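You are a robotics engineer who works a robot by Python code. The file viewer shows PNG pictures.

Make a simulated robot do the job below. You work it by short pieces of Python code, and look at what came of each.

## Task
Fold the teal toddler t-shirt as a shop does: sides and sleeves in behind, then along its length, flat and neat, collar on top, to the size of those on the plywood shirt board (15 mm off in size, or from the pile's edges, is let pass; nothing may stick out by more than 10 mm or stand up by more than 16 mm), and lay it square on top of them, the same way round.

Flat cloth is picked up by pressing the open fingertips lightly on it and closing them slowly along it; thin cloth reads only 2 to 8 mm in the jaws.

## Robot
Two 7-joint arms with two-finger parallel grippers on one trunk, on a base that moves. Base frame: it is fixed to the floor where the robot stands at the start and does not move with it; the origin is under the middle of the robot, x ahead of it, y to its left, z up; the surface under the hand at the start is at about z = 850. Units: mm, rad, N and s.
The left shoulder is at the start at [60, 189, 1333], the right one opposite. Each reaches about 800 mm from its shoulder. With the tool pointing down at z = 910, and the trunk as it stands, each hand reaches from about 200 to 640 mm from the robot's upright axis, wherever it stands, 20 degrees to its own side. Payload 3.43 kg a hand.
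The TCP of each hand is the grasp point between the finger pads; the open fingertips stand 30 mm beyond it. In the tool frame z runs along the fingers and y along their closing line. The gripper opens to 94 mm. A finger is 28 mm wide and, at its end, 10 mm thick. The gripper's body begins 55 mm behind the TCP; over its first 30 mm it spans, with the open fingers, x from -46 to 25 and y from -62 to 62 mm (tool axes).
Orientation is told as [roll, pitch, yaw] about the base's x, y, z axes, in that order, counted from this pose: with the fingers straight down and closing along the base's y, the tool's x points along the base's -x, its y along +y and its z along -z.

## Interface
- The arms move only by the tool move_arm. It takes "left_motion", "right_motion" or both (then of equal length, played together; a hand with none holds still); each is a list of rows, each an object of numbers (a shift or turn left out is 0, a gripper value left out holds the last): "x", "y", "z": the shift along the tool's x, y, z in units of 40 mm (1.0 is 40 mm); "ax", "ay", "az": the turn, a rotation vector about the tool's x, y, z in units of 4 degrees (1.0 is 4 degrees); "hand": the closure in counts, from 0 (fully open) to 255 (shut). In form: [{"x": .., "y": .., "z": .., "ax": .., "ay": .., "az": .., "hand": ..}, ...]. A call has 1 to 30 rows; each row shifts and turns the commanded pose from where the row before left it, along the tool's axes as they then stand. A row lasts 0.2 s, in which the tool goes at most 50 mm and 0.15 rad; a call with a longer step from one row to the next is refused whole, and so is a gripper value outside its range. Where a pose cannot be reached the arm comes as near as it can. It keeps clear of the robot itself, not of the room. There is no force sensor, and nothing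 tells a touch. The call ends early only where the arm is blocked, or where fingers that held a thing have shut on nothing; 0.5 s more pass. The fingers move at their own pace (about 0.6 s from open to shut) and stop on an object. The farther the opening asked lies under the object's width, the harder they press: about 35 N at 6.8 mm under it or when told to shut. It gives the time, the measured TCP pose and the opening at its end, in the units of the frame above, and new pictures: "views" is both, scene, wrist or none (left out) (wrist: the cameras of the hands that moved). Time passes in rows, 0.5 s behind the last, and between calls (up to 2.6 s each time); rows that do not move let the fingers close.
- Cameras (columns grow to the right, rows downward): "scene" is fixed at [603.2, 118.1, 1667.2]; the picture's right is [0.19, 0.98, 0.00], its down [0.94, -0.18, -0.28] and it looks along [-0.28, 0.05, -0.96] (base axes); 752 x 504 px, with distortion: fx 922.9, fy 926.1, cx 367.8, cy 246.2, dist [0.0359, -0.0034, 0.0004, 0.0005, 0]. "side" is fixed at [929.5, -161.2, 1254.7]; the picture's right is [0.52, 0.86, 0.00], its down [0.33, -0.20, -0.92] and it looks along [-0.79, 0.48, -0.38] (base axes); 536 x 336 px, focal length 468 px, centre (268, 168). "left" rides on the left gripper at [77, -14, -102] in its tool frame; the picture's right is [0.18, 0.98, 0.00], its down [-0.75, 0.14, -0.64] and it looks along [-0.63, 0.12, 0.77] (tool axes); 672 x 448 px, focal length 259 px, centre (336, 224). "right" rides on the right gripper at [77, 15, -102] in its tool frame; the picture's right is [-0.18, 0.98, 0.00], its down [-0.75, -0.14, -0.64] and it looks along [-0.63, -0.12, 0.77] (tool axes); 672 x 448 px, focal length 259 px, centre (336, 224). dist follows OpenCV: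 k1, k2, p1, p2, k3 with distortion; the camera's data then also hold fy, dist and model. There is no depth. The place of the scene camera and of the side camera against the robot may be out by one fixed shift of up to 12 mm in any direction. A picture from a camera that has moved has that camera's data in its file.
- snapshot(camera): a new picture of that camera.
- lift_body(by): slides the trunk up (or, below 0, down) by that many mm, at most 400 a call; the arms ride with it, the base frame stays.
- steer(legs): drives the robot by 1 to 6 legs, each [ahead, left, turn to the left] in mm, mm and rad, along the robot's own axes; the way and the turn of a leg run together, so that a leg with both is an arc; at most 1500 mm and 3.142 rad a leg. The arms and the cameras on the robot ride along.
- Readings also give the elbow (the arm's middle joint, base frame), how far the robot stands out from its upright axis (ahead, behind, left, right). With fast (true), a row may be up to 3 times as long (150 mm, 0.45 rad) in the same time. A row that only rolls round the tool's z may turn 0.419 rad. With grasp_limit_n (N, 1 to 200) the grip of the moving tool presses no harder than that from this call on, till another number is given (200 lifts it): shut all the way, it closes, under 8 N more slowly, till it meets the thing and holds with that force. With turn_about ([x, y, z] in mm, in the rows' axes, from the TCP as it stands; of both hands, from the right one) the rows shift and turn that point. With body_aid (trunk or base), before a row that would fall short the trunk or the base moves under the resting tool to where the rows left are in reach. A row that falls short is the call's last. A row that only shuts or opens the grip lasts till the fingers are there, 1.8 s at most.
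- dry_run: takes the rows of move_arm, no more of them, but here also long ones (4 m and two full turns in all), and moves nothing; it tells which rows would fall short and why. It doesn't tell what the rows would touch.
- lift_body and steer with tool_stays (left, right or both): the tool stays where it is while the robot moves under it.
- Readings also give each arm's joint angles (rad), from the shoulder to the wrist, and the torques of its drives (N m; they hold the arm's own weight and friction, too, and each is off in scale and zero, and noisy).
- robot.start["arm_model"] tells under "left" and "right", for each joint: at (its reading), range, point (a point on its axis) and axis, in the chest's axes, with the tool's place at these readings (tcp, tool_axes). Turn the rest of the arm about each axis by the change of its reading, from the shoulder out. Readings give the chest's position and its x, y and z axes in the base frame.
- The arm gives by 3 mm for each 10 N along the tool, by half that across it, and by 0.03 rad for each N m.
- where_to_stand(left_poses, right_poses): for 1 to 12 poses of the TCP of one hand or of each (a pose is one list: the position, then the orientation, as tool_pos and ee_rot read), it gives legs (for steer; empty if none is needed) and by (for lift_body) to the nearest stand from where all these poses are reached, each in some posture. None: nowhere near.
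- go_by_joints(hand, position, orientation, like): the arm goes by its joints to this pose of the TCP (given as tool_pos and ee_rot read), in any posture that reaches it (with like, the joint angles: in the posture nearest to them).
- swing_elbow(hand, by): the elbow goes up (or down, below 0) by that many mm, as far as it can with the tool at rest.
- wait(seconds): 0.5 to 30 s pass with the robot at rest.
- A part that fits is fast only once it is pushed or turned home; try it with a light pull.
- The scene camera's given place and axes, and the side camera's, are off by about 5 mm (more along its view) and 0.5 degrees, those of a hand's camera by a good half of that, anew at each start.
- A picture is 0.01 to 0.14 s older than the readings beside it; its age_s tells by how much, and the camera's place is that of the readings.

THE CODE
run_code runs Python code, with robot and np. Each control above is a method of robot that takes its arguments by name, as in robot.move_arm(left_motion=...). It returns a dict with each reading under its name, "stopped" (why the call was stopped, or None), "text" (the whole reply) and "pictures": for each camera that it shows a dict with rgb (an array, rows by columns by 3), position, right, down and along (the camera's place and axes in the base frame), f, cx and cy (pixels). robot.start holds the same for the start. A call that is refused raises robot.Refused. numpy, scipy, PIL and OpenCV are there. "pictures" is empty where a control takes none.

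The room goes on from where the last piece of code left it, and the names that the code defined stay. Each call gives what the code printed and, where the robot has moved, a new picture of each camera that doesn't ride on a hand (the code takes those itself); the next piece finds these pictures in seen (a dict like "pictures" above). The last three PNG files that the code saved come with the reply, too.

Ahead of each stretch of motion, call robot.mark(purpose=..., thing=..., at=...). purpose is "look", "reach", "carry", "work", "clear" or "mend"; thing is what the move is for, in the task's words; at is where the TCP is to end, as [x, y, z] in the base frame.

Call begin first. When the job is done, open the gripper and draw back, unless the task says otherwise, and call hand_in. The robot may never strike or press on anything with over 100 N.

Request:
begin()

```text
The code runs in /workdir/runs/start0.
clock: 0.0
left_tool_pos: [436.8, 408.2, 1112.7]
left_ee_rot: [0.004, -0.002, 0.0]
left_gripper_width: 94.0
left_joint angles: [0.525, 0.742, 0.143, 1.658, -0.005, 0.592, -0.52]
left_joint torques: [0.11, -13.78, -9.07, -2.56, -0.06, -0.03, -0.02]
left_elbow: [277.9, 315.0, 1523.1]
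right_tool_pos: [348.8, -33.3, 1099.8]
right_ee_rot: [-0.001, 0.004, -0.007]
right_gripper_width: 94.0
right_joint angles: [-0.492, 0.487, 0.342, 2.019, 0.0, 0.295, 0.501]
right_joint torques: [-1.15, -10.59, -8.77, -2.72, 0.05, -0.06, 0.03]
right_elbow: [248.9, -87.0, 1555.0]
trunk travel left (down, up): [-905.0, 85.0]
robot x, y, heading: [1.2, -0.0, 0.001]
stands out: [490.0, 230.0, 470.0, 280.0]
chest position: [2.3, 1.6, 1332.2]
chest axes: [[1.0, 0.0, -0.0017], [0.0, 1.0, -0.0012], [0.0017, 0.0012, 1.0]]
at 0 s; pictures: scene, side
```

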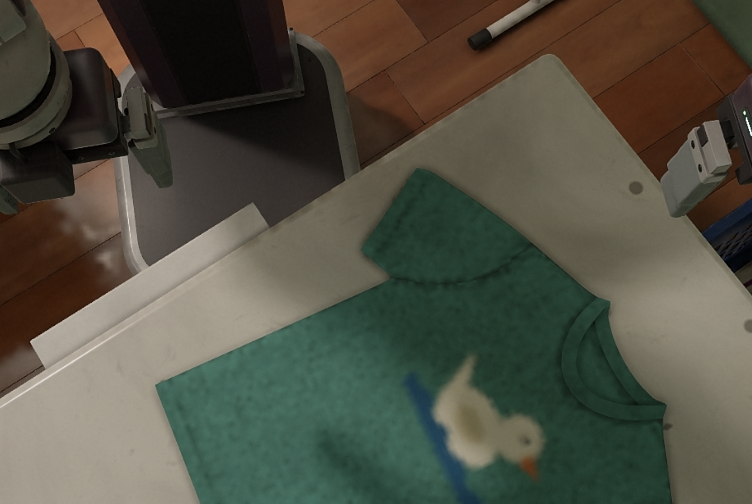

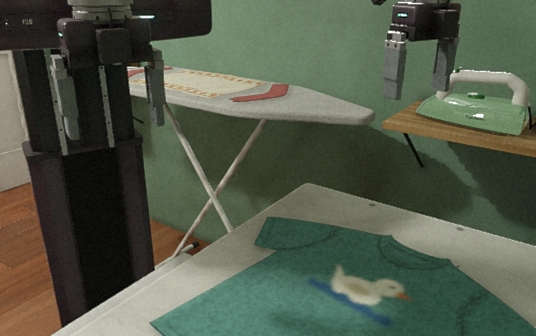

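```python
from PIL import Image
import json
print(robot.start.keys())
print(robot.start['text'])
print(robot.start['arm_model'])
for c in ['left','right']:
    r=robot.snapshot(camera=c)
    p=r['pictures'][c]
    print({k:v for k,v in p.items() if k!='rgb'})
    Image.fromarray(p['rgb']).resize((1344,896),Image.LANCZOS).save(c+'.png')
for c in ['scene','side']:
    print({k:v for k,v in robot.start['pictures'][c].items() if k!='rgb'})
```

```text
dict_keys(['stopped', 'text', 'clock', 'left_tool_pos', 'left_ee_rot', 'left_gripper_width', 'left_joint angles', 'left_joint torques', 'left_elbow', 'right_tool_pos', 'right_ee_rot', 'right_gripper_width', 'right_joint angles', 'right_joint torques', 'right_elbow', 'trunk travel left (down, up)', 'robot x, y, heading', 'stands out', 'chest position', 'chest axes', 'pictures', 'arm_model'])
clock: 0.0
left_tool_pos: [436.8, 408.2, 1112.7]
left_ee_rot: [0.004, -0.002, 0.0]
left_gripper_width: 94.0
left_joint angles: [0.525, 0.742, 0.143, 1.658, -0.005, 0.592, -0.52]
left_joint torques: [0.11, -13.78, -9.07, -2.56, -0.06, -0.03, -0.02]
left_elbow: [277.9, 315.0, 1523.1]
right_tool_pos: [348.8, -33.3, 1099.8]
right_ee_rot: [-0.001, 0.004, -0.007]
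right_gripper_width: 94.0
right_joint angles: [-0.492, 0.487, 0.342, 2.019, 0.0, 0.295, 0.501]
right_joint torques: [-1.15, -10.59, -8.77, -2.72, 0.05, -0.06, 0.03]
right_elbow: [248.9, -87.0, 1555.0]
trunk travel left (down, up): [-905.0, 85.0]
robot x, y, heading: [1.2, -0.0, 0.001]
stands out: [490.0, 230.0, 470.0, 280.0]
chest position: [2.3, 1.6, 1332.2]
chest axes: [[1.0, 0.0, -0.0017], [0.0, 1.0, -0.0012], [0.0017, 0.0012, 1.0]]
{'left': {'at': [0.52534, 0.74211, 0.14347, 1.65894, -0.00454, 0.59236, -0.52098], 'range': [[-2.25147, 2.25147], [-0.31416, 2.70526], [-0.45379, 1.65806], [0.03491, 2.56563], [-2.86234, 2.86234], [-2.00713, 0.95993], [-3.00197, 3.00197]], 'point': [[58.0, 187.3, -99.3], [57.8, 187.2, 0.7], [150.4, 240.9, 117.9], [275.6, 313.5, 191.9], [342.6, 352.3, 139.9], [432.4, 404.4, -12.0], [432.7, 404.8, -81.9]], 'axis': [[-0.0017, -0.0012, 1.0], [-0.5015, 0.8651, 0.0002], [-0.5015, 0.8651, 0.0002], [-0.5015, 0.8651, 0.0002], [-0.4878, -0.283, 0.8258], [-0.4983, 0.867, 0.0028], [-0.0045, -0.0058, 1.0]], 'slides': [False, False, False, False, False, False, False], 'tcp': [433.3, 405.6, -216.9], 'tool_axes': [[-1.0, -0.0007, -0.0045], [-0.0007, 1.0, 0.0058], [0.0045, 0.0058, -1.0]]}, 'right': {'at': [-0.49288, 0.48747, 0.34208, 2.019, -0.0007, 0.29548, 0.50108], 'range': [[-2.25147, 2.25147], [-0.31416, 2.70526], [-0.45379, 1.65806], [0.03491, 2.56563], [-2.86234, 2.86234], [-2.00713, 0.95993], [-3.00197, 3.00197]], 'point': [[58.0, -190.3, -99.7], [57.8, -190.4, 0.3], [123.1, -155.4, 140.7], [246.7, -89.0, 222.6], [298.1, -61.4, 149.9], [345.2, -36.1, -26.1], [345.2, -36.1, -96.1]], 'axis': [[0.0017, 0.0012, -1.0], [-0.4731, 0.881, 0.0003], [-0.4731, 0.881, 0.0003], [-0.4731, 0.881, 0.0003], [0.2561, 0.1378, -0.9568], [-0.4737, 0.8807, 0.0001], [-0.0004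, -0.0002, -1.0]], 'slides': [False, False, False, False, False, False, False], 'tcp': [345.2, -36.1, -231.1], 'tool_axes': [[-1.0, 0.0076, 0.0004], [0.0076, 1.0, -0.0002], [-0.0004, -0.0002, -1.0]]}}
{'position': array([ 359.3,  394.2, 1213.1]), 'right': array([-0.1855,  0.9827,  0.0023]), 'down': array([0.7527, 0.1406, 0.6432]), 'along': array([ 0.6317,  0.121 , -0.7657]), 'f': 258.6, 'cx': 336.0, 'cy': 224.0, 'age_s': 0.119}
{'position': array([ 271.8,  -18.3, 1200.9]), 'right': array([ 0.1908,  0.9816, -0.004 ]), 'down': array([ 0.7551, -0.1441,  0.6396]), 'along': array([ 0.6273, -0.1251, -0.7687]), 'f': 258.6, 'cx': 336.0, 'cy': 224.0, 'age_s': 0.109}
{'position': array([ 603.2,  118.1, 1667.2]), 'right': array([0.1858, 0.9826, 0.    ]), 'down': array([ 0.9432, -0.1784, -0.2801]), 'along': array([-0.2753,  0.052 , -0.96  ]), 'f': 922.9, 'cx': 367.8, 'cy': 246.2, 'fy': 926.1, 'dist': array([ 0.0359, -0.0034,  0.0004,  0.0005,  0.    ]), 'model': 'radial', 'age_s': 0.108}
{'position': array([ 929.5, -161.2, 1254.7]), 'right': array([0.5163, 0.8564, 0.    ]), 'down': array([ 0.3277, -0.1976, -0.9239]), 'along': array([-0.7912,  0.477 , -0.3827]), 'f': 468.0, 'cx': 268.0, 'cy': 168.0, 'age_s': 0.102}
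at 0 s; pictures: left.png, right.png
```

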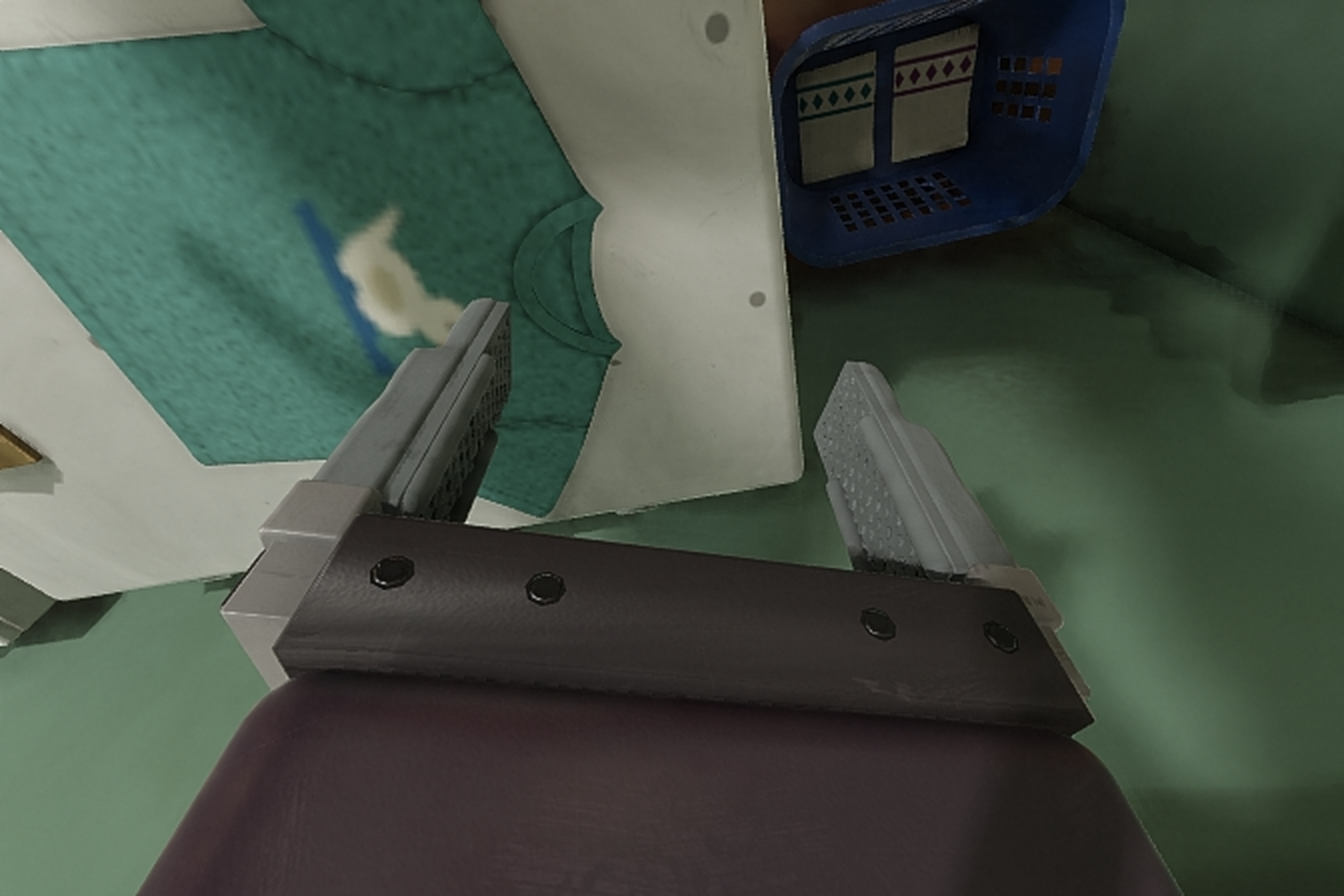

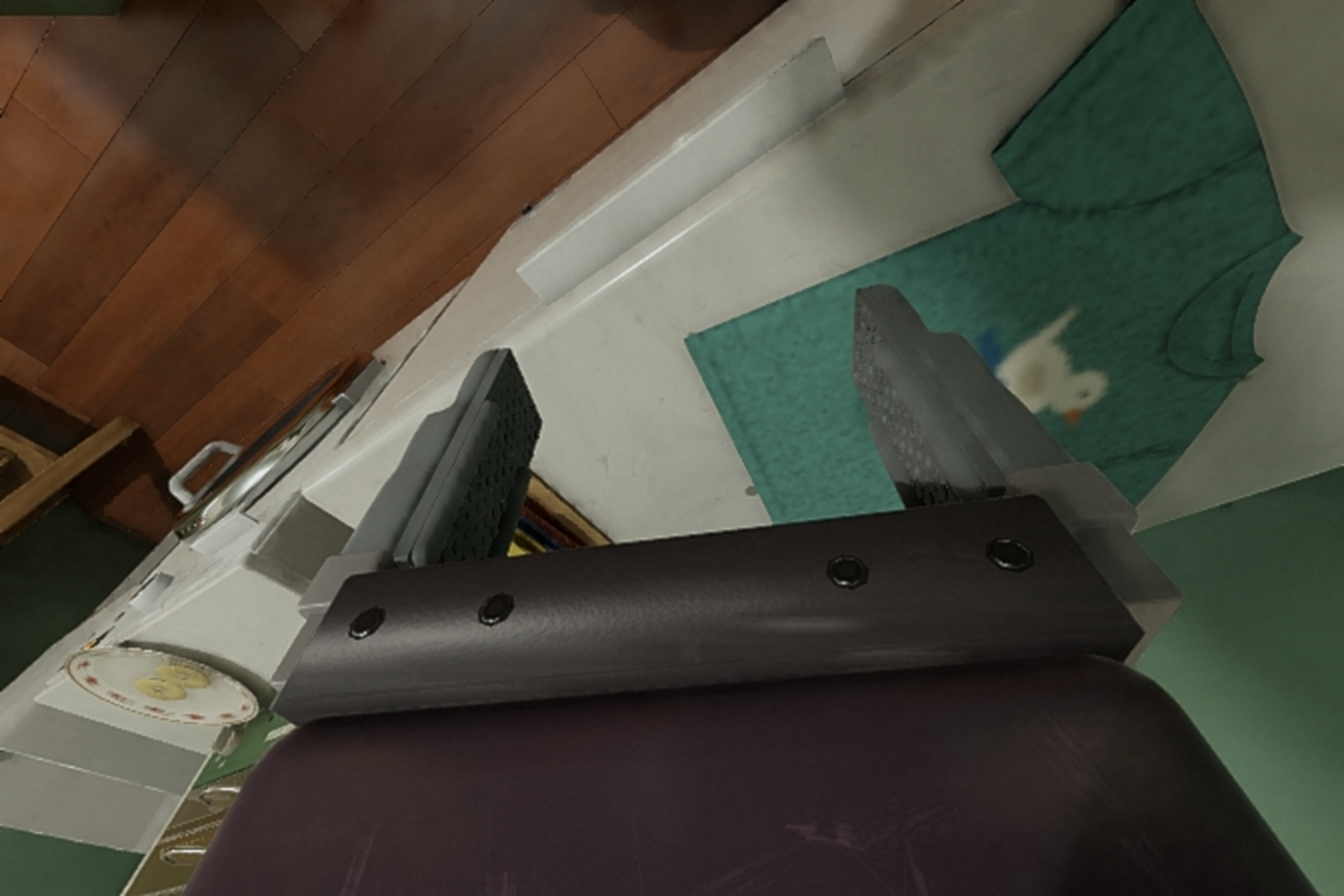

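```python
import cv2
from scipy.spatial.transform import Rotation as Rot
def proj(p,P):
    P=np.asarray(P,float); d=P-p['position']
    x=d@p['right']; y=d@p['down']; z=d@p['along']
    z=np.where(z<1e-3,1e-3,z)
    x=x/z;y=y/z
    if 'dist' in p:
        k1,k2,p1,p2,k3=p['dist']; r2=np.minimum(x*x+y*y,4)
        k=1+k1*r2+k2*r2**2+k3*r2**3
        x,y=x*k+2*p1*x*y+p2*(r2+2*x*x), y*k+p1*(r2+2*y*y)+2*p2*x*y
    return np.stack([p['f']*x+p['cx'],p.get('fy',p['f'])*y+p['cy']],-1)
def ray(p,u,v):
    x=(u-p['cx'])/p['f']; y=(v-p['cy'])/p.get('fy',p['f'])
    if 'dist' in p:
        x,y=cv2.undistortPoints(np.array([[[x,y]]],float),np.eye(3),np.array(p['dist'],float))[0,0]
    d=p['along']+x*p['right']+y*p['down']
    return d/np.linalg.norm(d)
def bp(p,u,v,z=850):
    d=ray(p,u,v); return p['position']+d*(z-p['position'][2])/d[2]
def tri(obs):
    A=np.zeros((3,3));b=np.zeros(3)
    for p,u,v in obs:
        d=ray(p,u,v);M=np.eye(3)-np.outer(d,d);A+=M;b+=M@p['position']
    X=np.linalg.solve(A,b)
    return X,[np.round(proj(p,X)-[u,v],1) for p,u,v in obs]
def ortho(p,xr=(200,1100),yr=(-500,600),z=850,s=1.0,grid=100,O=np.zeros(2),th=0.,gain=1.0):
    # picture: up = +x (frame), left = +y
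    xs=np.arange(xr[1],xr[0],-1/s); ys=np.arange(yr[1],yr[0],-1/s)
    X,Y=np.meshgrid(xs,ys,indexing='ij')
    c,sn=np.cos(th),np.sin(th)
    P=np.stack([O[0]+c*X-sn*Y,O[1]+sn*X+c*Y,np.full_like(X,z)],-1)
    uv=proj(p,P).astype(np.float32)
    im=cv2.remap(p['rgb'],uv[...,0],uv[...,1],cv2.INTER_CUBIC)
    im=np.clip(im*gain,0,255).astype(np.uint8).copy()
    if grid:
        ov=im.copy()
        for x in range(int(np.ceil(xr[0]/grid))*grid,int(xr[1]),grid):
            r=int(round((xr[1]-x)*s)); cv2.line(ov,(0,r),(im.shape[1],r),(255,255,0),1); cv2.putText(im,str(x),(2,r-2),0,0.4,(255,60,60),1);cv2.putText(ov,str(x),(2,r-2),0,0.4,(255,60,60),1)
        for y in range(int(np.ceil(yr[0]/grid))*grid,int(yr[1]),grid):
            cc=int(round((yr[1]-y)*s)); cv2.line(ov,(cc,0),(cc,im.shape[0]),(255,255,0),1); cv2.putText(im,str(y),(cc+2,12),0,0.4,(255,60,60),1);cv2.putText(ov,str(y),(cc+2,12),0,0.4,(255,60,60),1)
        im=cv2.addWeighted(ov,0.35,im,0.65,0)
    return im
def save(im,n): Image.fromarray(im).save(n+'.png')
S0=robot.start['pictures']
L0=robot.snapshot(camera='left')['pictures']['left'];R0=robot.snapshot(camera='right')['pictures']['right']
save(np.hstack([ortho(S0['scene'],s=.8,gain=1.3),ortho(S0['side'],s=.8,gain=1.3)]),'a')
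save(np.hstack([ortho(L0,s=.8,gain=1.3),ortho(R0,s=.8,gain=1.3)]),'b')
print(tri([(S0['scene'],157,384),(S0['side'],150,321),(R0,685/2,339/2)]))
print(tri([(S0['scene'],609,302),(S0['side'],392,236),(R0,1301/2,236/2),(L0,603/2,206/2)]))
print(tri([(S0['scene'],666,405),(S0['side'],453,259),(R0,1263/2,360/2),(L0,621/2,345/2)]))
print(tri([(S0['scene'],635,187),(S0['side'],372,204),(L0,717/2,28/2)]))
```

```text
(array([455.57141605, -45.02334626, 853.15341892]), [array([-2.6, -3.3]), array([1.7, 1.4]), array([0.3, 1. ])])
(array([459.73132463, 366.18937521, 850.75767967]), [array([-0.9, -1.2]), array([1.8, 1.2]), array([1.9, 1.1]), array([-1.5, -2.7])])
(array([558.54942085, 391.01435796, 852.39501967]), [array([-0. , -0.6]), array([0.3, 1.8]), array([3.1, 1.4]), array([-0.8, -1.6])])
(array([358.6096368 , 417.01316019, 854.54810269]), [array([-0.8, -1.5]), array([2.5, 0.3]), array([-2.2, -2.9])])
at 0 s; pictures: a.png, b.png
```

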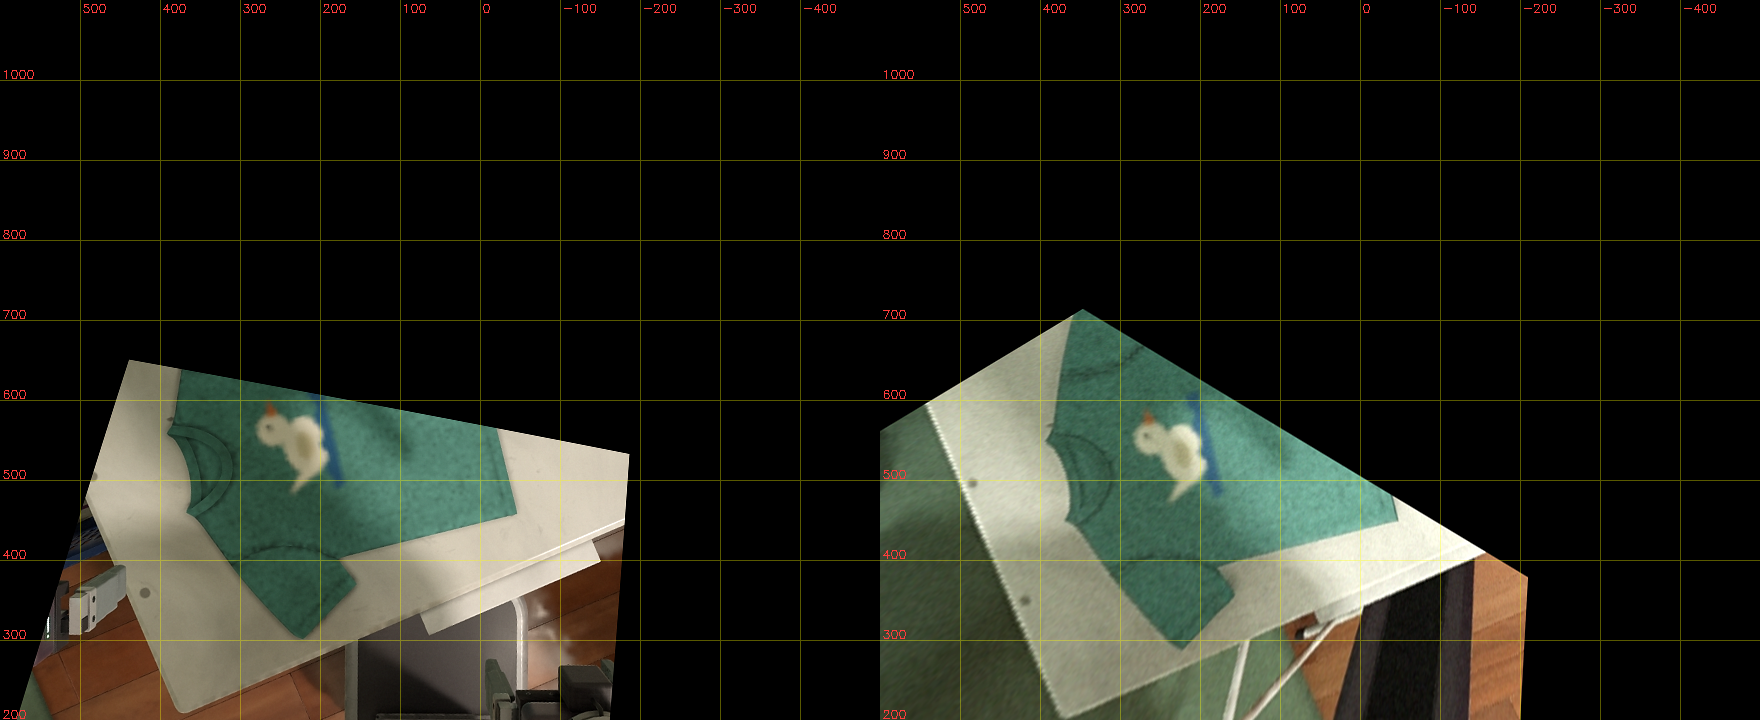

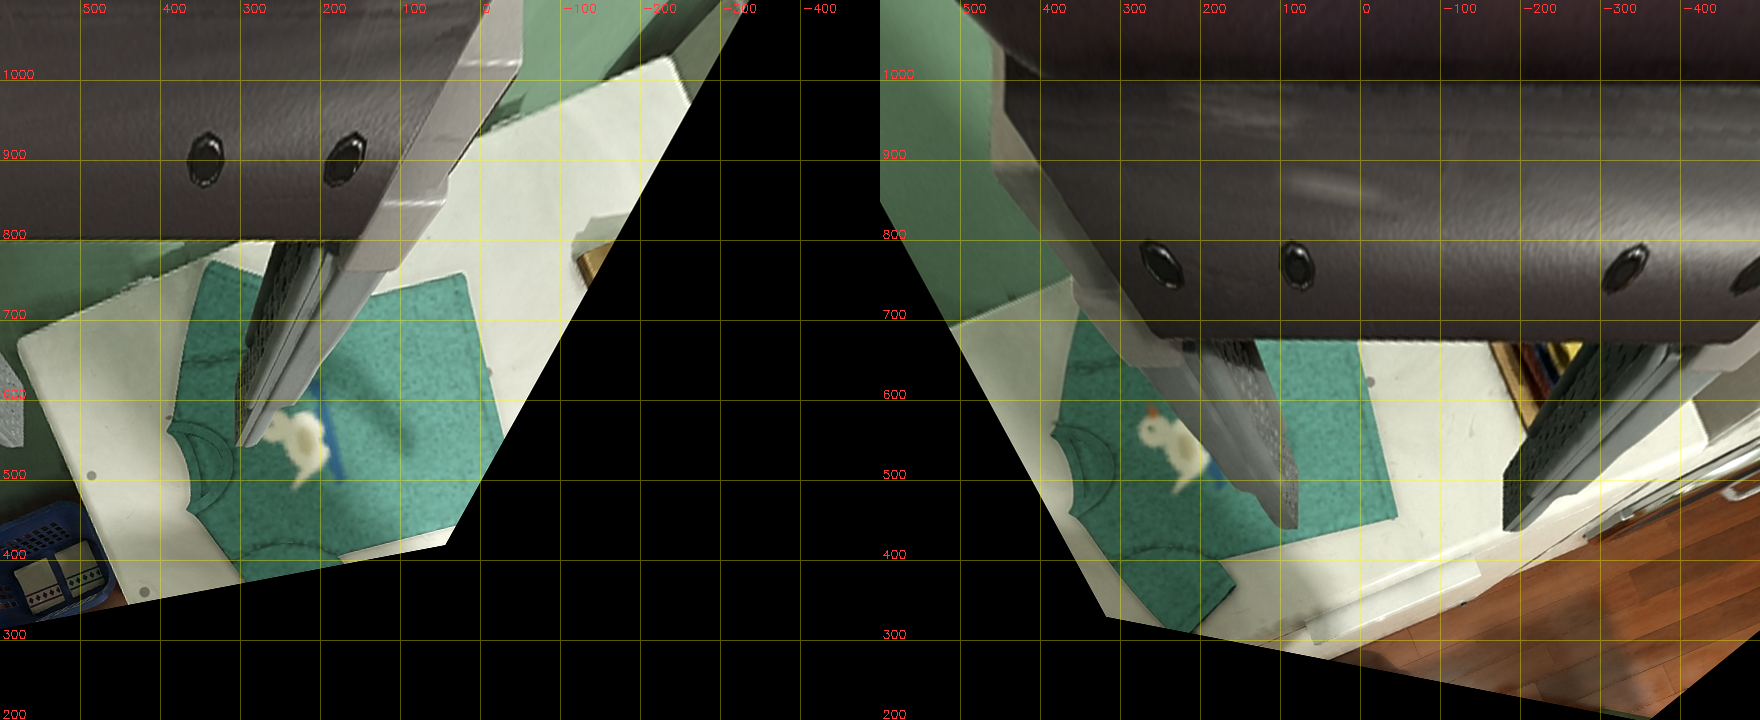

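```python
sc=S0['scene']
np.set_printoptions(precision=1,suppress=True,linewidth=160)
for z in (150,200,250,300):
    print(z,[bp(sc,u,v,z)[:2] for u,v in [(117,130),(124,235),(137,272),(345,85),(358,168),(310,36),(120,75)]])
print('edge',[bp(sc,u,v,850)[:2] for u,v in [(0,404),(270,229),(540,57),(560,60),(752,290)]])
print('wall',[bp(L0,u/2,v/2,0)[:2] for u,v in [(1070,205),(1344,335)]])
print('drawer',tri([(sc,30,342),(R0,517/2,270/2)]),tri([(sc,253,204),(R0,822/2,38/2)]))
print(tri([(sc,45,368),(R0,545/2,303/2)]),tri([(sc,270,228),(R0,845/2,98/2)]))
save(np.clip(cv2.resize(sc['rgb'],None,fx=2,fy=2,interpolation=cv2.INTER_CUBIC)*1.5,0,255).astype(np.uint8),'a')
save(np.clip(cv2.resize(S0['side']['rgb'],None,fx=3,fy=3,interpolation=cv2.INTER_CUBIC)*1.3,0,255).astype(np.uint8),'b')
```

```text
150 [array([-124.6, -196.8]), array([  70.8, -206.8]), array([ 140. , -192.7]), array([-135.9,  215.9]), array([ 24.9, 209.9]), array([-244.1,  170.5]), array([-230. , -179.4])]
200 [array([-100.6, -186.5]), array([  88.3, -196.1]), array([ 155.2, -182.4]), array([-111.5,  212.7]), array([ 44. , 206.8]), array([-216.1,  168.8]), array([-202.5, -169.6])]
250 [array([ -76.6, -176.1]), array([ 105.9, -185.4]), array([ 170.5, -172.2]), array([-87.2, 209.5]), array([ 63. , 203.8]), array([-188.2,  167.1]), array([-175.1, -159.8])]
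300 [array([ -52.7, -165.7]), array([ 123.4, -174.7]), array([ 185.8, -161.9]), array([-62.8, 206.3]), array([ 82.1, 200.8]), array([-160.3,  165.3]), array([-147.6, -150. ])]
edge [array([ 449.7, -180. ]), array([335.7,  76.3]), array([211.4, 363.5]), array([218.2, 381.9]), array([473.7, 495.9])]
wall [array([ 513.3, 1317.2]), array([ 663.1, 2230.3])]
drawer (array([ 392. , -160.9,  818.3]), [array([-0.7, -0. ]), array([ 0.4, -0.1])]) (array([297.2,  63. , 819.2]), [array([ 0.4, -0.5]), array([-0.5,  0.5])])
(array([ 419.4, -148.3,  821.7]), [array([-0.5, -0. ]), array([ 0.3, -0.1])]) (array([327.6,  75.2, 827.7]), [array([-0.2,  0.1]), array([ 0.1, -0.1])])
at 0 s; pictures: a.png, b.png
```

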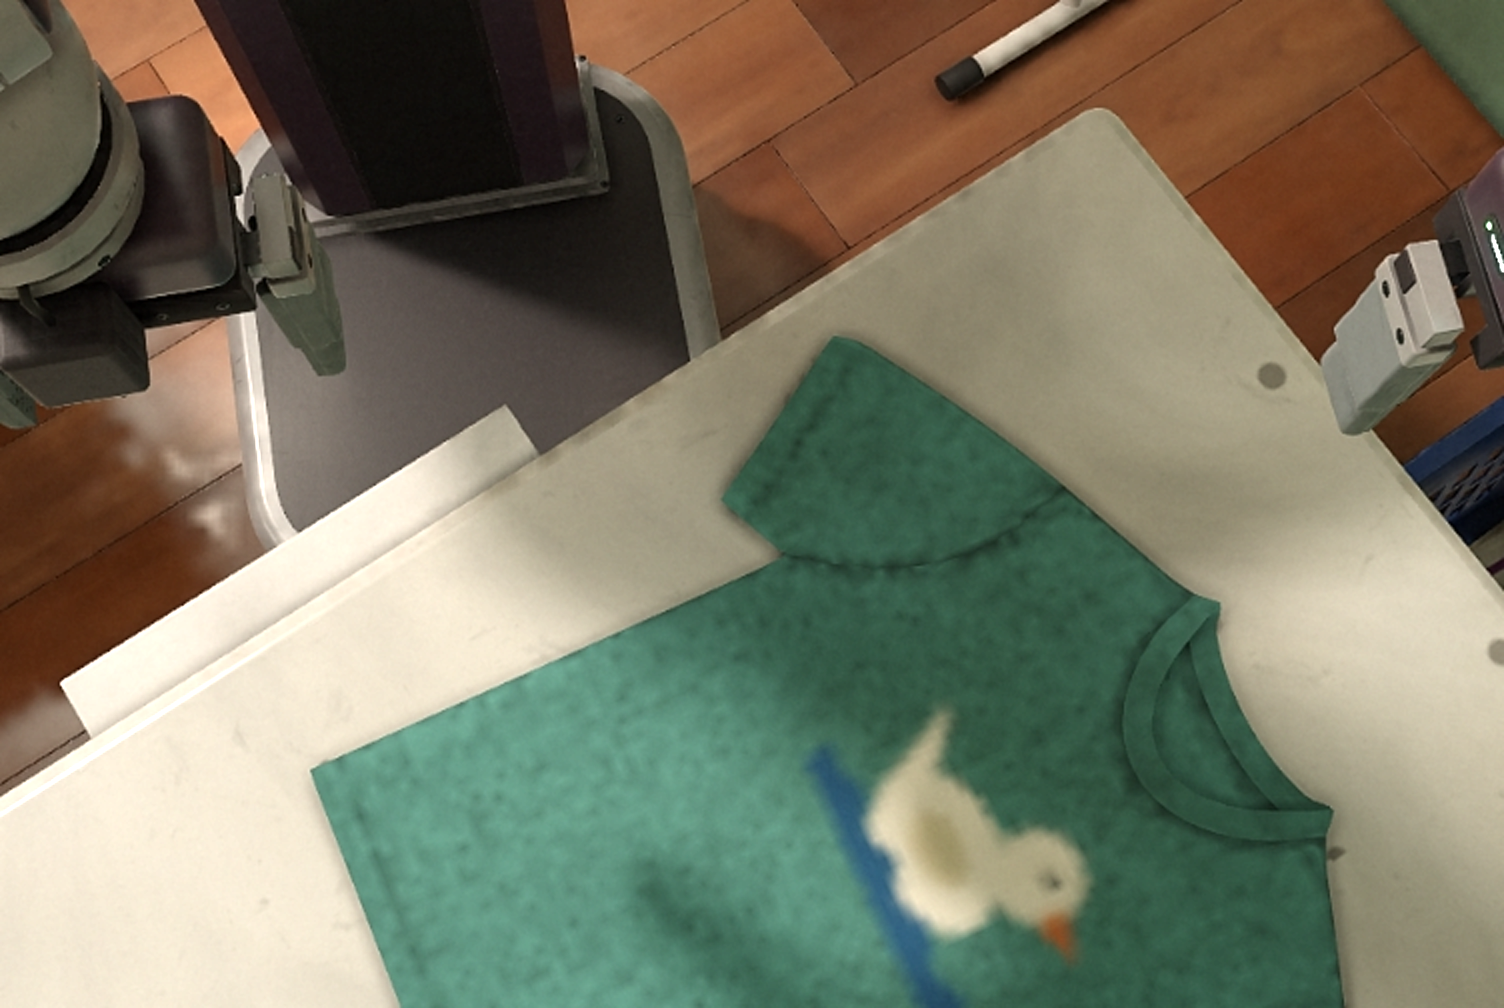

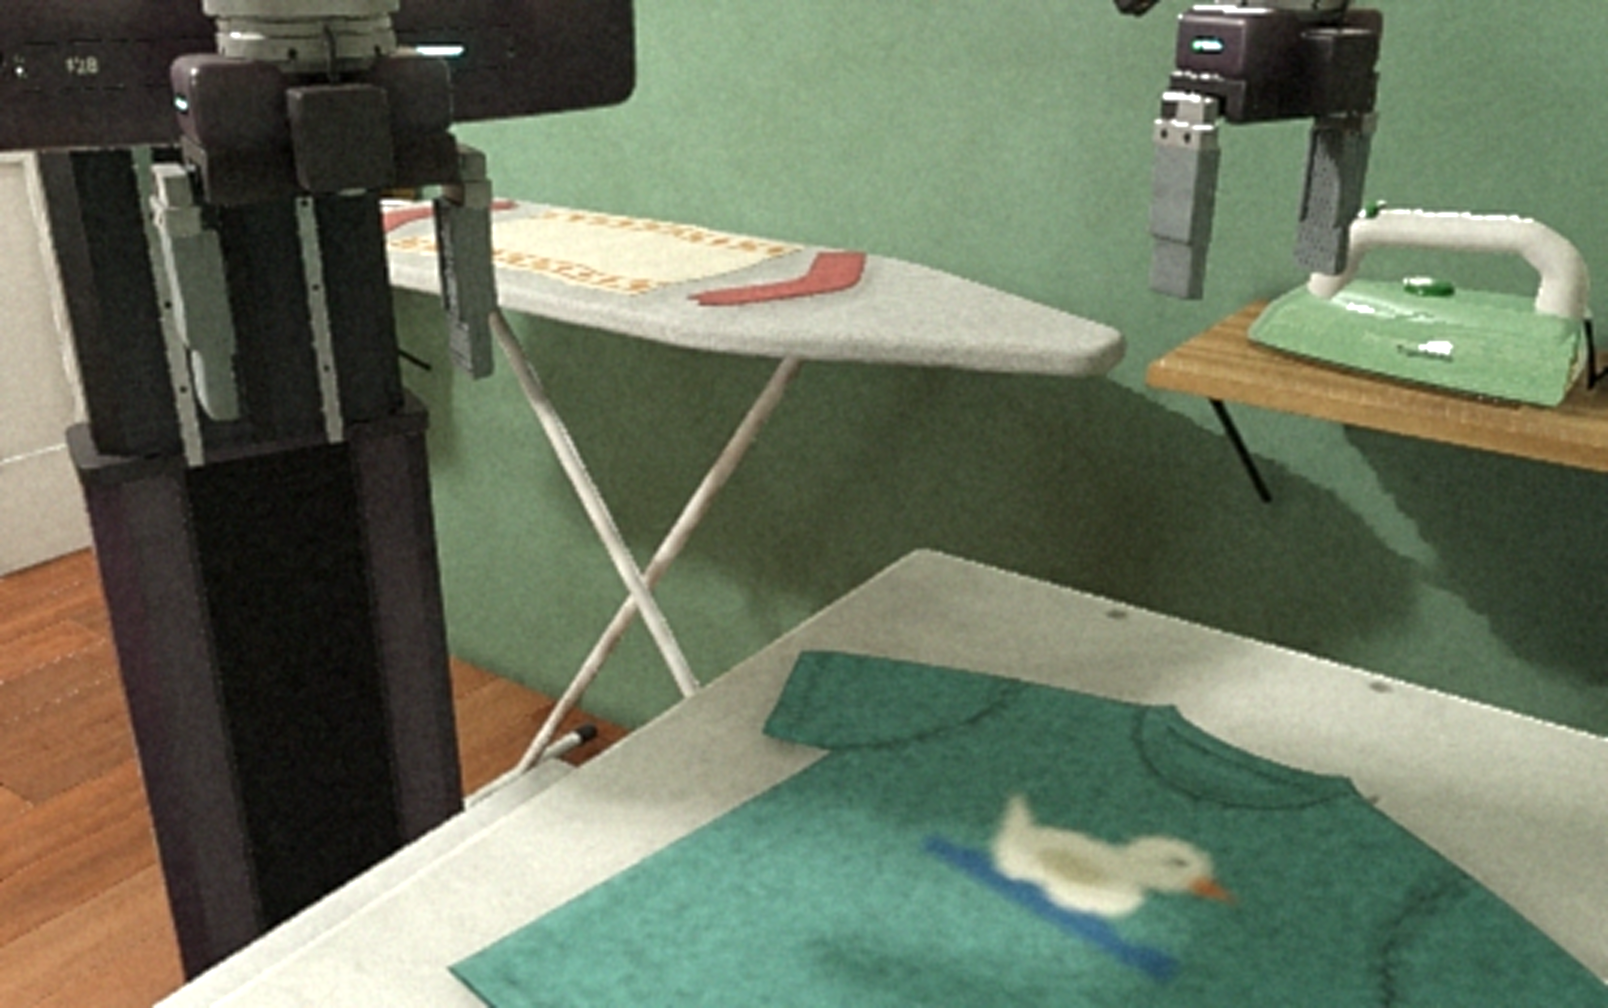

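```python
TH=np.radians(23.7)
Rt=Rot.from_euler('z',TH).as_matrix()
def T2B(p): return Rt@np.asarray(p,float)
def B2T(p): return Rt.T@np.asarray(p,float)
R00=np.diag([-1.,1,-1])
def rpy2R(r): return Rot.from_euler('xyz',r).as_matrix()@R00
def R2rpy(R): return Rot.from_matrix(R@R00).as_euler('xyz')
def show(r):
    for h in ('left','right'):
        R=Rt.T@rpy2R(r[h+'_ee_rot'])
        print(h,'T',B2T(r[h+'_tool_pos']),'rpy',np.degrees(R2rpy(R)),'w',r[h+'_gripper_width'],'q',r[h+'_joint angles'])
    print('stopped',r['stopped'],'t',r['clock'],'base',r['robot x, y, heading'],'chest',r['chest position'])
robot.mark(purpose='reach',thing='teal toddler t-shirt',at=[436.8,408.2,1112.7])
r=robot.steer(legs=[[76,-42,float(TH)]],tool_stays='left')
last=r
show(r); print(r['text'])
```

```text
left T [ 563.8  200.8 1112.5] rpy [  0.2   0.  -23.2] w 94.0 q [0.147, 0.756, 0.15, 1.616, -0.005, 0.616, -0.55]
right T [ 414.5  -87.5 1100.2] rpy [-0.2  0.3 -0.3] w 94.0 q [-0.496, 0.487, 0.342, 2.019, -0.003, 0.298, 0.506]
stopped None t 4.0 base [83.4, -26.2, 0.42] chest [83.9, -21.8, 1332.4]
clock: 4.0
left_tool_pos: [435.5, 410.5, 1112.5]
left_ee_rot: [0.003, 0.0, 0.009]
left_gripper_width: 94.0
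left_joint angles: [0.147, 0.756, 0.15, 1.616, -0.005, 0.616, -0.55]
left_joint torques: [0.24, -13.47, -9.39, -3.18, -0.05, 0.04, -0.04]
left_elbow: [276.8, 309.0, 1518.8]
right_tool_pos: [414.7, 86.5, 1100.2]
right_ee_rot: [-0.003, 0.005, 0.408]
right_gripper_width: 94.0
right_joint angles: [-0.496, 0.487, 0.342, 2.019, -0.003, 0.298, 0.506]
right_joint torques: [-0.9, -10.0, -9.01, -3.14, 0.07, -0.01, 0.0]
right_elbow: [345.1, -2.9, 1555.1]
trunk travel left (down, up): [-905.0, 85.0]
robot x, y, heading: [83.4, -26.2, 0.42]
stands out: [540.0, 250.0, 320.0, 280.0]
chest position: [83.9, -21.8, 1332.4]
chest axes: [[0.9149, 0.4036, -0.0016], [-0.4036, 0.9149, -0.0011], [0.0011, 0.0016, 1.0]]
at 4 s; pictures: scene, side
```

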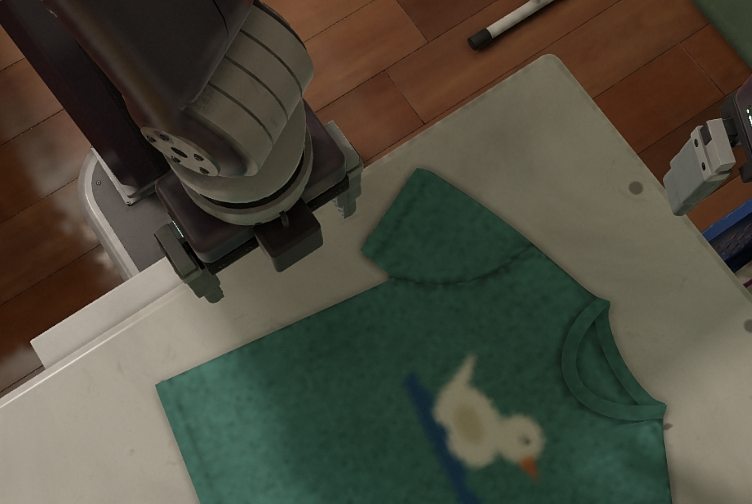

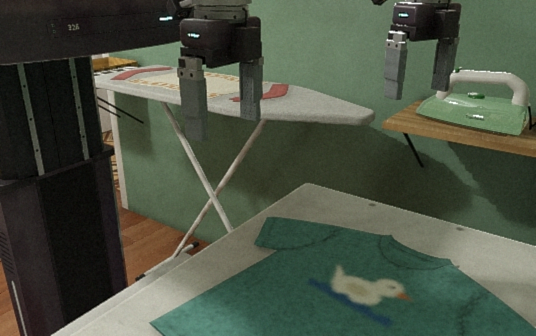

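```python
from scipy.spatial.transform import Slerp
def RT(roll=0,pitch=0,yaw=0): return rpy2R(np.radians([roll,pitch,yaw]))
def meas(h,r=None):
    r=r or last
    return B2T(r[h+'_tool_pos']), Rt.T@rpy2R(r[h+'_ee_rot'])
def mkrows(start,poses,grip=None):
    p,R=start; rows=[]
    for i,(q,Q) in enumerate(poses):
        d=R.T@(np.asarray(q)-p)/40; w=np.degrees(Rot.from_matrix(R.T@Q).as_rotvec())/4
        row=dict(x=float(d[0]),y=float(d[1]),z=float(d[2]),ax=float(w[0]),ay=float(w[1]),az=float(w[2]))
        if grip is not None and grip[i] is not None: row['hand']=float(grip[i])
        rows.append(row); p,R=np.asarray(q,float),Q
    return rows
def ease(n,a=0.25):
    t=np.linspace(0,1,1001); v=np.minimum(1,np.minimum(t,1-t)/a) if a>0 else np.ones_like(t)
    s=np.cumsum(v); s=(s-s[0])/(s[-1]-s[0])
    return np.interp(np.arange(1,n+1)/n,t,s)
def line(a,b,n,e=0.25):
    sl=Slerp([0,1],Rot.from_matrix([a[1],b[1]]))
    return [(np.asarray(a[0])*(1-s)+np.asarray(b[0])*s, sl(min(1,s)).as_matrix()) for s in ease(n,e)]
def W2C(w): return float(np.clip(255*(1-w/94.),0,255))
cmd={h:meas(h) for h in ('left','right')}
PICS={}
def go(L=None,R=None,gl=None,gr=None,views='none',dry=False,**kw):
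    global last
    a={}
    if L is not None: a['left_motion']=mkrows(cmd['left'],L,gl)
    if R is not None: a['right_motion']=mkrows(cmd['right'],R,gr)
    if dry:
        r=robot.dry_run(**a); print(r['text']); return r
    r=robot.move_arm(views=views,**a,**kw); last=r
    for h,P in (('left',L),('right',R)):
        if P is not None:
            cmd[h]=(np.asarray(P[-1][0],float),P[-1][1]) if r['stopped'] is None else meas(h)
    show(r); return r
def snap(c,name=None):
    p=robot.snapshot(camera=c)['pictures'][c]
    p=dict(p)
    for k in ('position','right','down','along'): p[k]=B2T(p[k])
    if name: PICS[name]=p
    return p
def toT(p):
    p=dict(p)
    for k in ('position','right','down','along'): p[k]=B2T(p[k])
    return p
def big(p,n,f=2,g=1.3): save(np.clip(cv2.resize(p['rgb'],None,fx=f,fy=f,interpolation=cv2.INTER_CUBIC).astype(float)*g,0,255).astype(np.uint8),n)
PICS['sc0']=toT(S0['scene']);PICS['si0']=toT(S0['side']);PICS['L0']=toT(L0);PICS['R0']=toT(R0)
snap('right','R1');snap('left','L1')
tgt=(np.array([480,-490,1110.]),RT(0,8,0))
path=line(cmd['right'],tgt,12)
go(R=path,dry=True)
big(PICS['R1'],'a')
```

```text
every row is in reach
at 4 s; pictures: scene, side, a.png
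```

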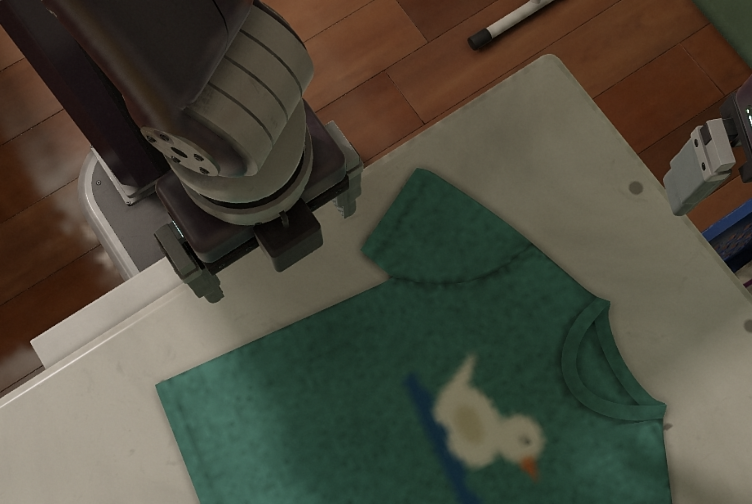

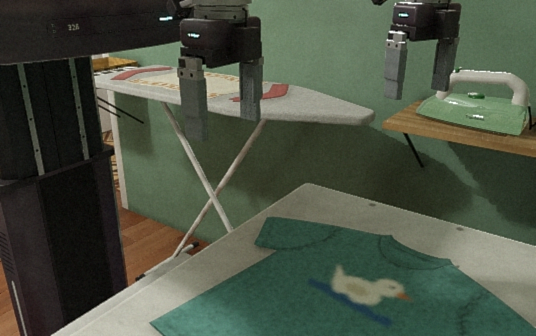

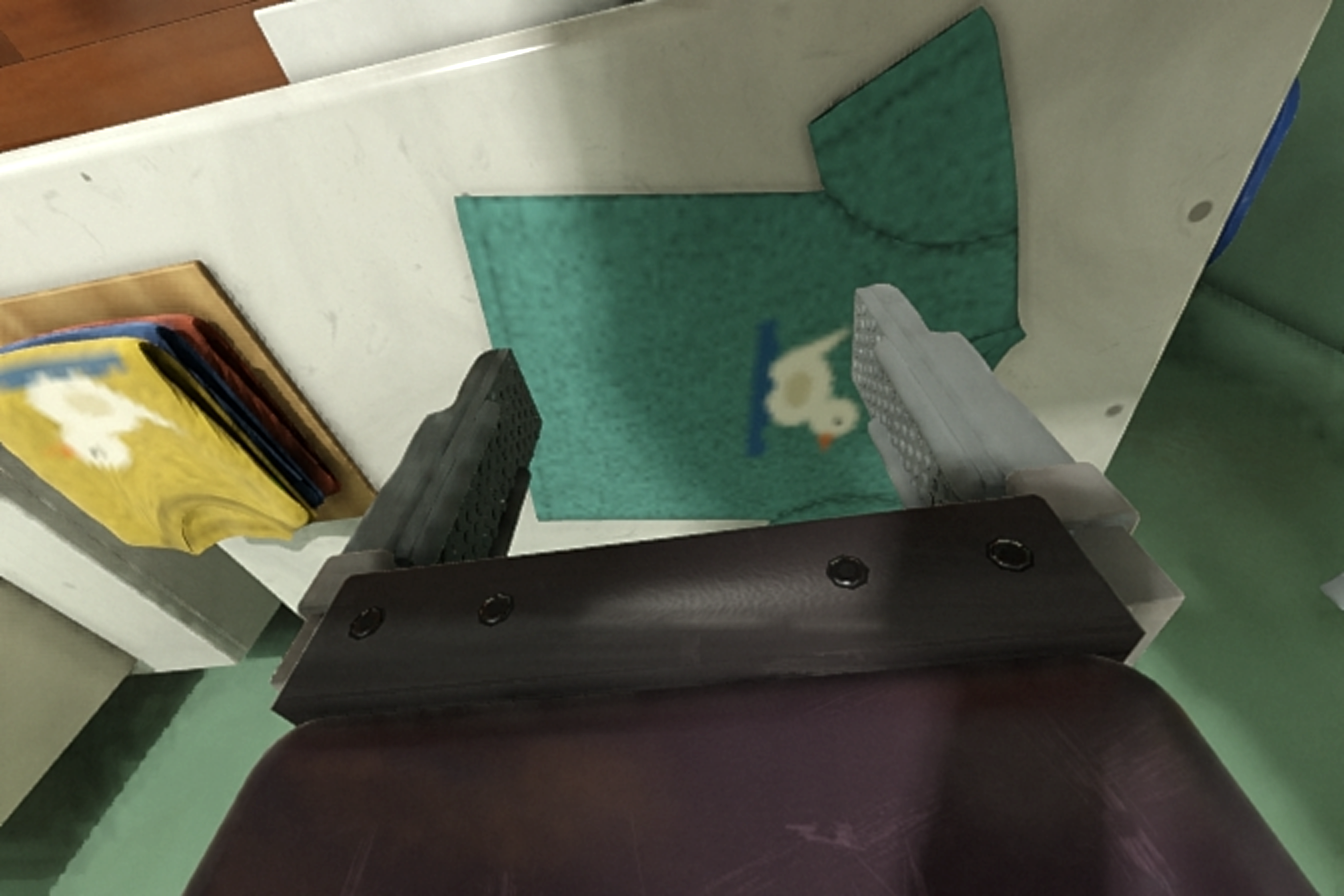

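```python
tgt=(np.array([490,-475,1100.]),RT(0,10,0))
path=line(cmd['right'],tgt,11)
robot.mark(purpose='look',thing='pile on the plywood shirt board',at=T2B(tgt[0]).tolist())
r=go(R=path)
p=snap('right','R2'); big(p,'a',g=1.1)
```

```text
left T [ 564.   199.2 1112.7] rpy [  0.2   0.  -23.2] w 94.0 q [0.147, 0.756, 0.15, 1.616, -0.005, 0.616, -0.55]
right T [ 489.1 -475.9 1100.4] rpy [0.1 9.7 0.2] w 94.0 q [0.532, 0.815, 0.176, 1.506, -0.117, 0.792, -0.445]
stopped None t 7.3 base [83.3, -26.2, 0.42] chest [85.2, -23.2, 1332.5]
at 7 s; pictures: scene, side, a.png
```

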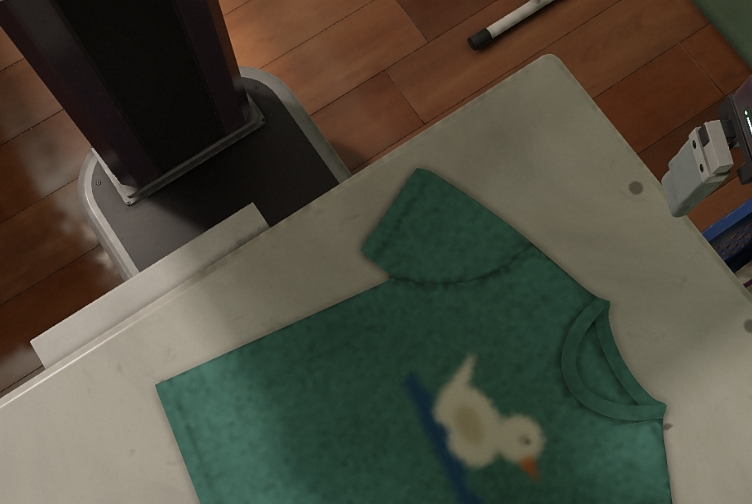

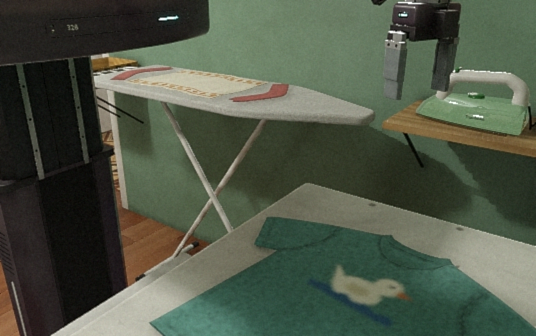

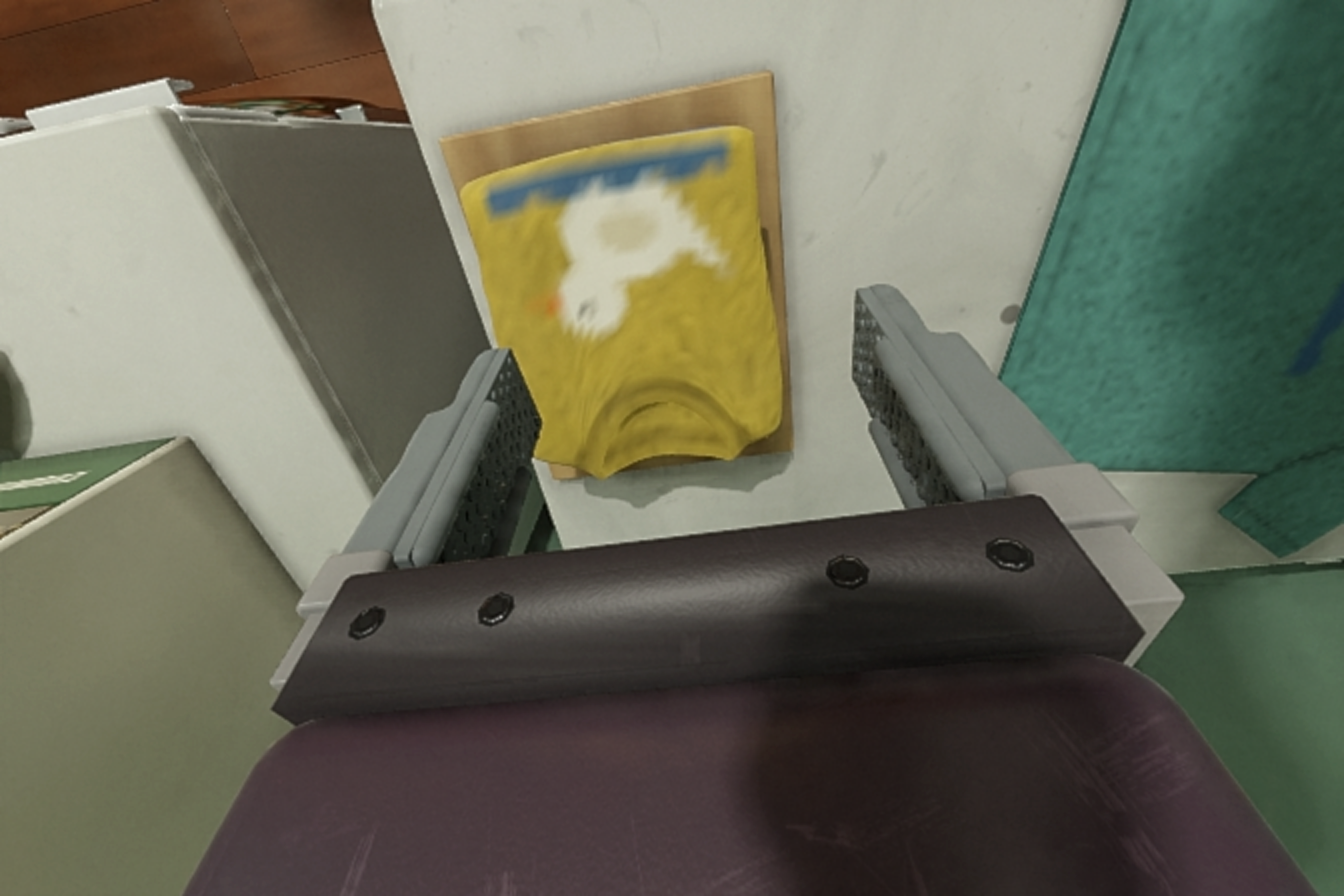

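```python
R1,R2=PICS['R1'],PICS['R2']
def h2(u,v): return (u+.5)/2-.5,(v+.5)/2-.5
for nm,a,b in [('beak',(62,452),(548,305)),('eye',(97,455),(587,310)),('collarR',(195,554),(602,478)),('collarL',(240,537),(733,459)),('bar end',(122,360),(727,152)),('tail',(178,428),(727,268)),('board nl',(199,261),(772,71)),('hem far',(538,520),(None,None)),('corner',(143,338),(750,128))]:
    if b[0] is None: continue
    print(nm,tri([(R1,*h2(*a)),(R2,*h2(*b))]))
def crop(p,x0,y0,x1,y1,f,g=1.2): return np.clip(cv2.resize(p['rgb'][y0:y1,x0:x1],None,fx=f,fy=f,interpolation=cv2.INTER_CUBIC).astype(float)*g,0,255).astype(np.uint8)
save(crop(R1,0,120,200,290,6),'a')
save(np.hstack([ortho(R2,(400,740),(-640,-380),z=905,s=3,grid=20),ortho(R1,(400,740),(-640,-380),z=905,s=3,grid=20)]),'b')
save(np.hstack([ortho(R1,(320,880),(-320,280),z=852,s=1.5,grid=50,gain=1.3),ortho(PICS['L1'],(320,880),(-320,280),z=852,s=1.5,grid=50,gain=1.3)]),'c')
```

```text
beak (array([ 492.4, -555.5,  916.2]), [array([0.7, 0.6]), array([-0.5, -1. ])])
eye (array([ 499.7, -534.1,  915.5]), [array([0.4, 0.4]), array([-0.3, -0.6])])
collarR (array([ 614.9, -554.8,  913.6]), [array([0.4, 0.7]), array([-0.3, -1. ])])
collarL (array([ 588.1, -464.4,  940.5]), [array([2.4, 5.5]), array([-2.3, -7.4])])
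bar end (array([ 434.9, -444.7,  917.6]), [array([0.8, 0.6]), array([-0.4, -1.1])])
tail (array([ 488.7, -451.8,  918.4]), [array([1. , 1.1]), array([-0.6, -1.7])])
board nl (array([ 401.3, -411.2,  854. ]), [array([0.8, 0.7]), array([-0.3, -1.2])])
corner (array([ 427. , -431.4,  907.4]), [array([0.6, 0.5]), array([-0.2, -0.8])])
at 7 s; pictures: a.png, b.png, c.png
```

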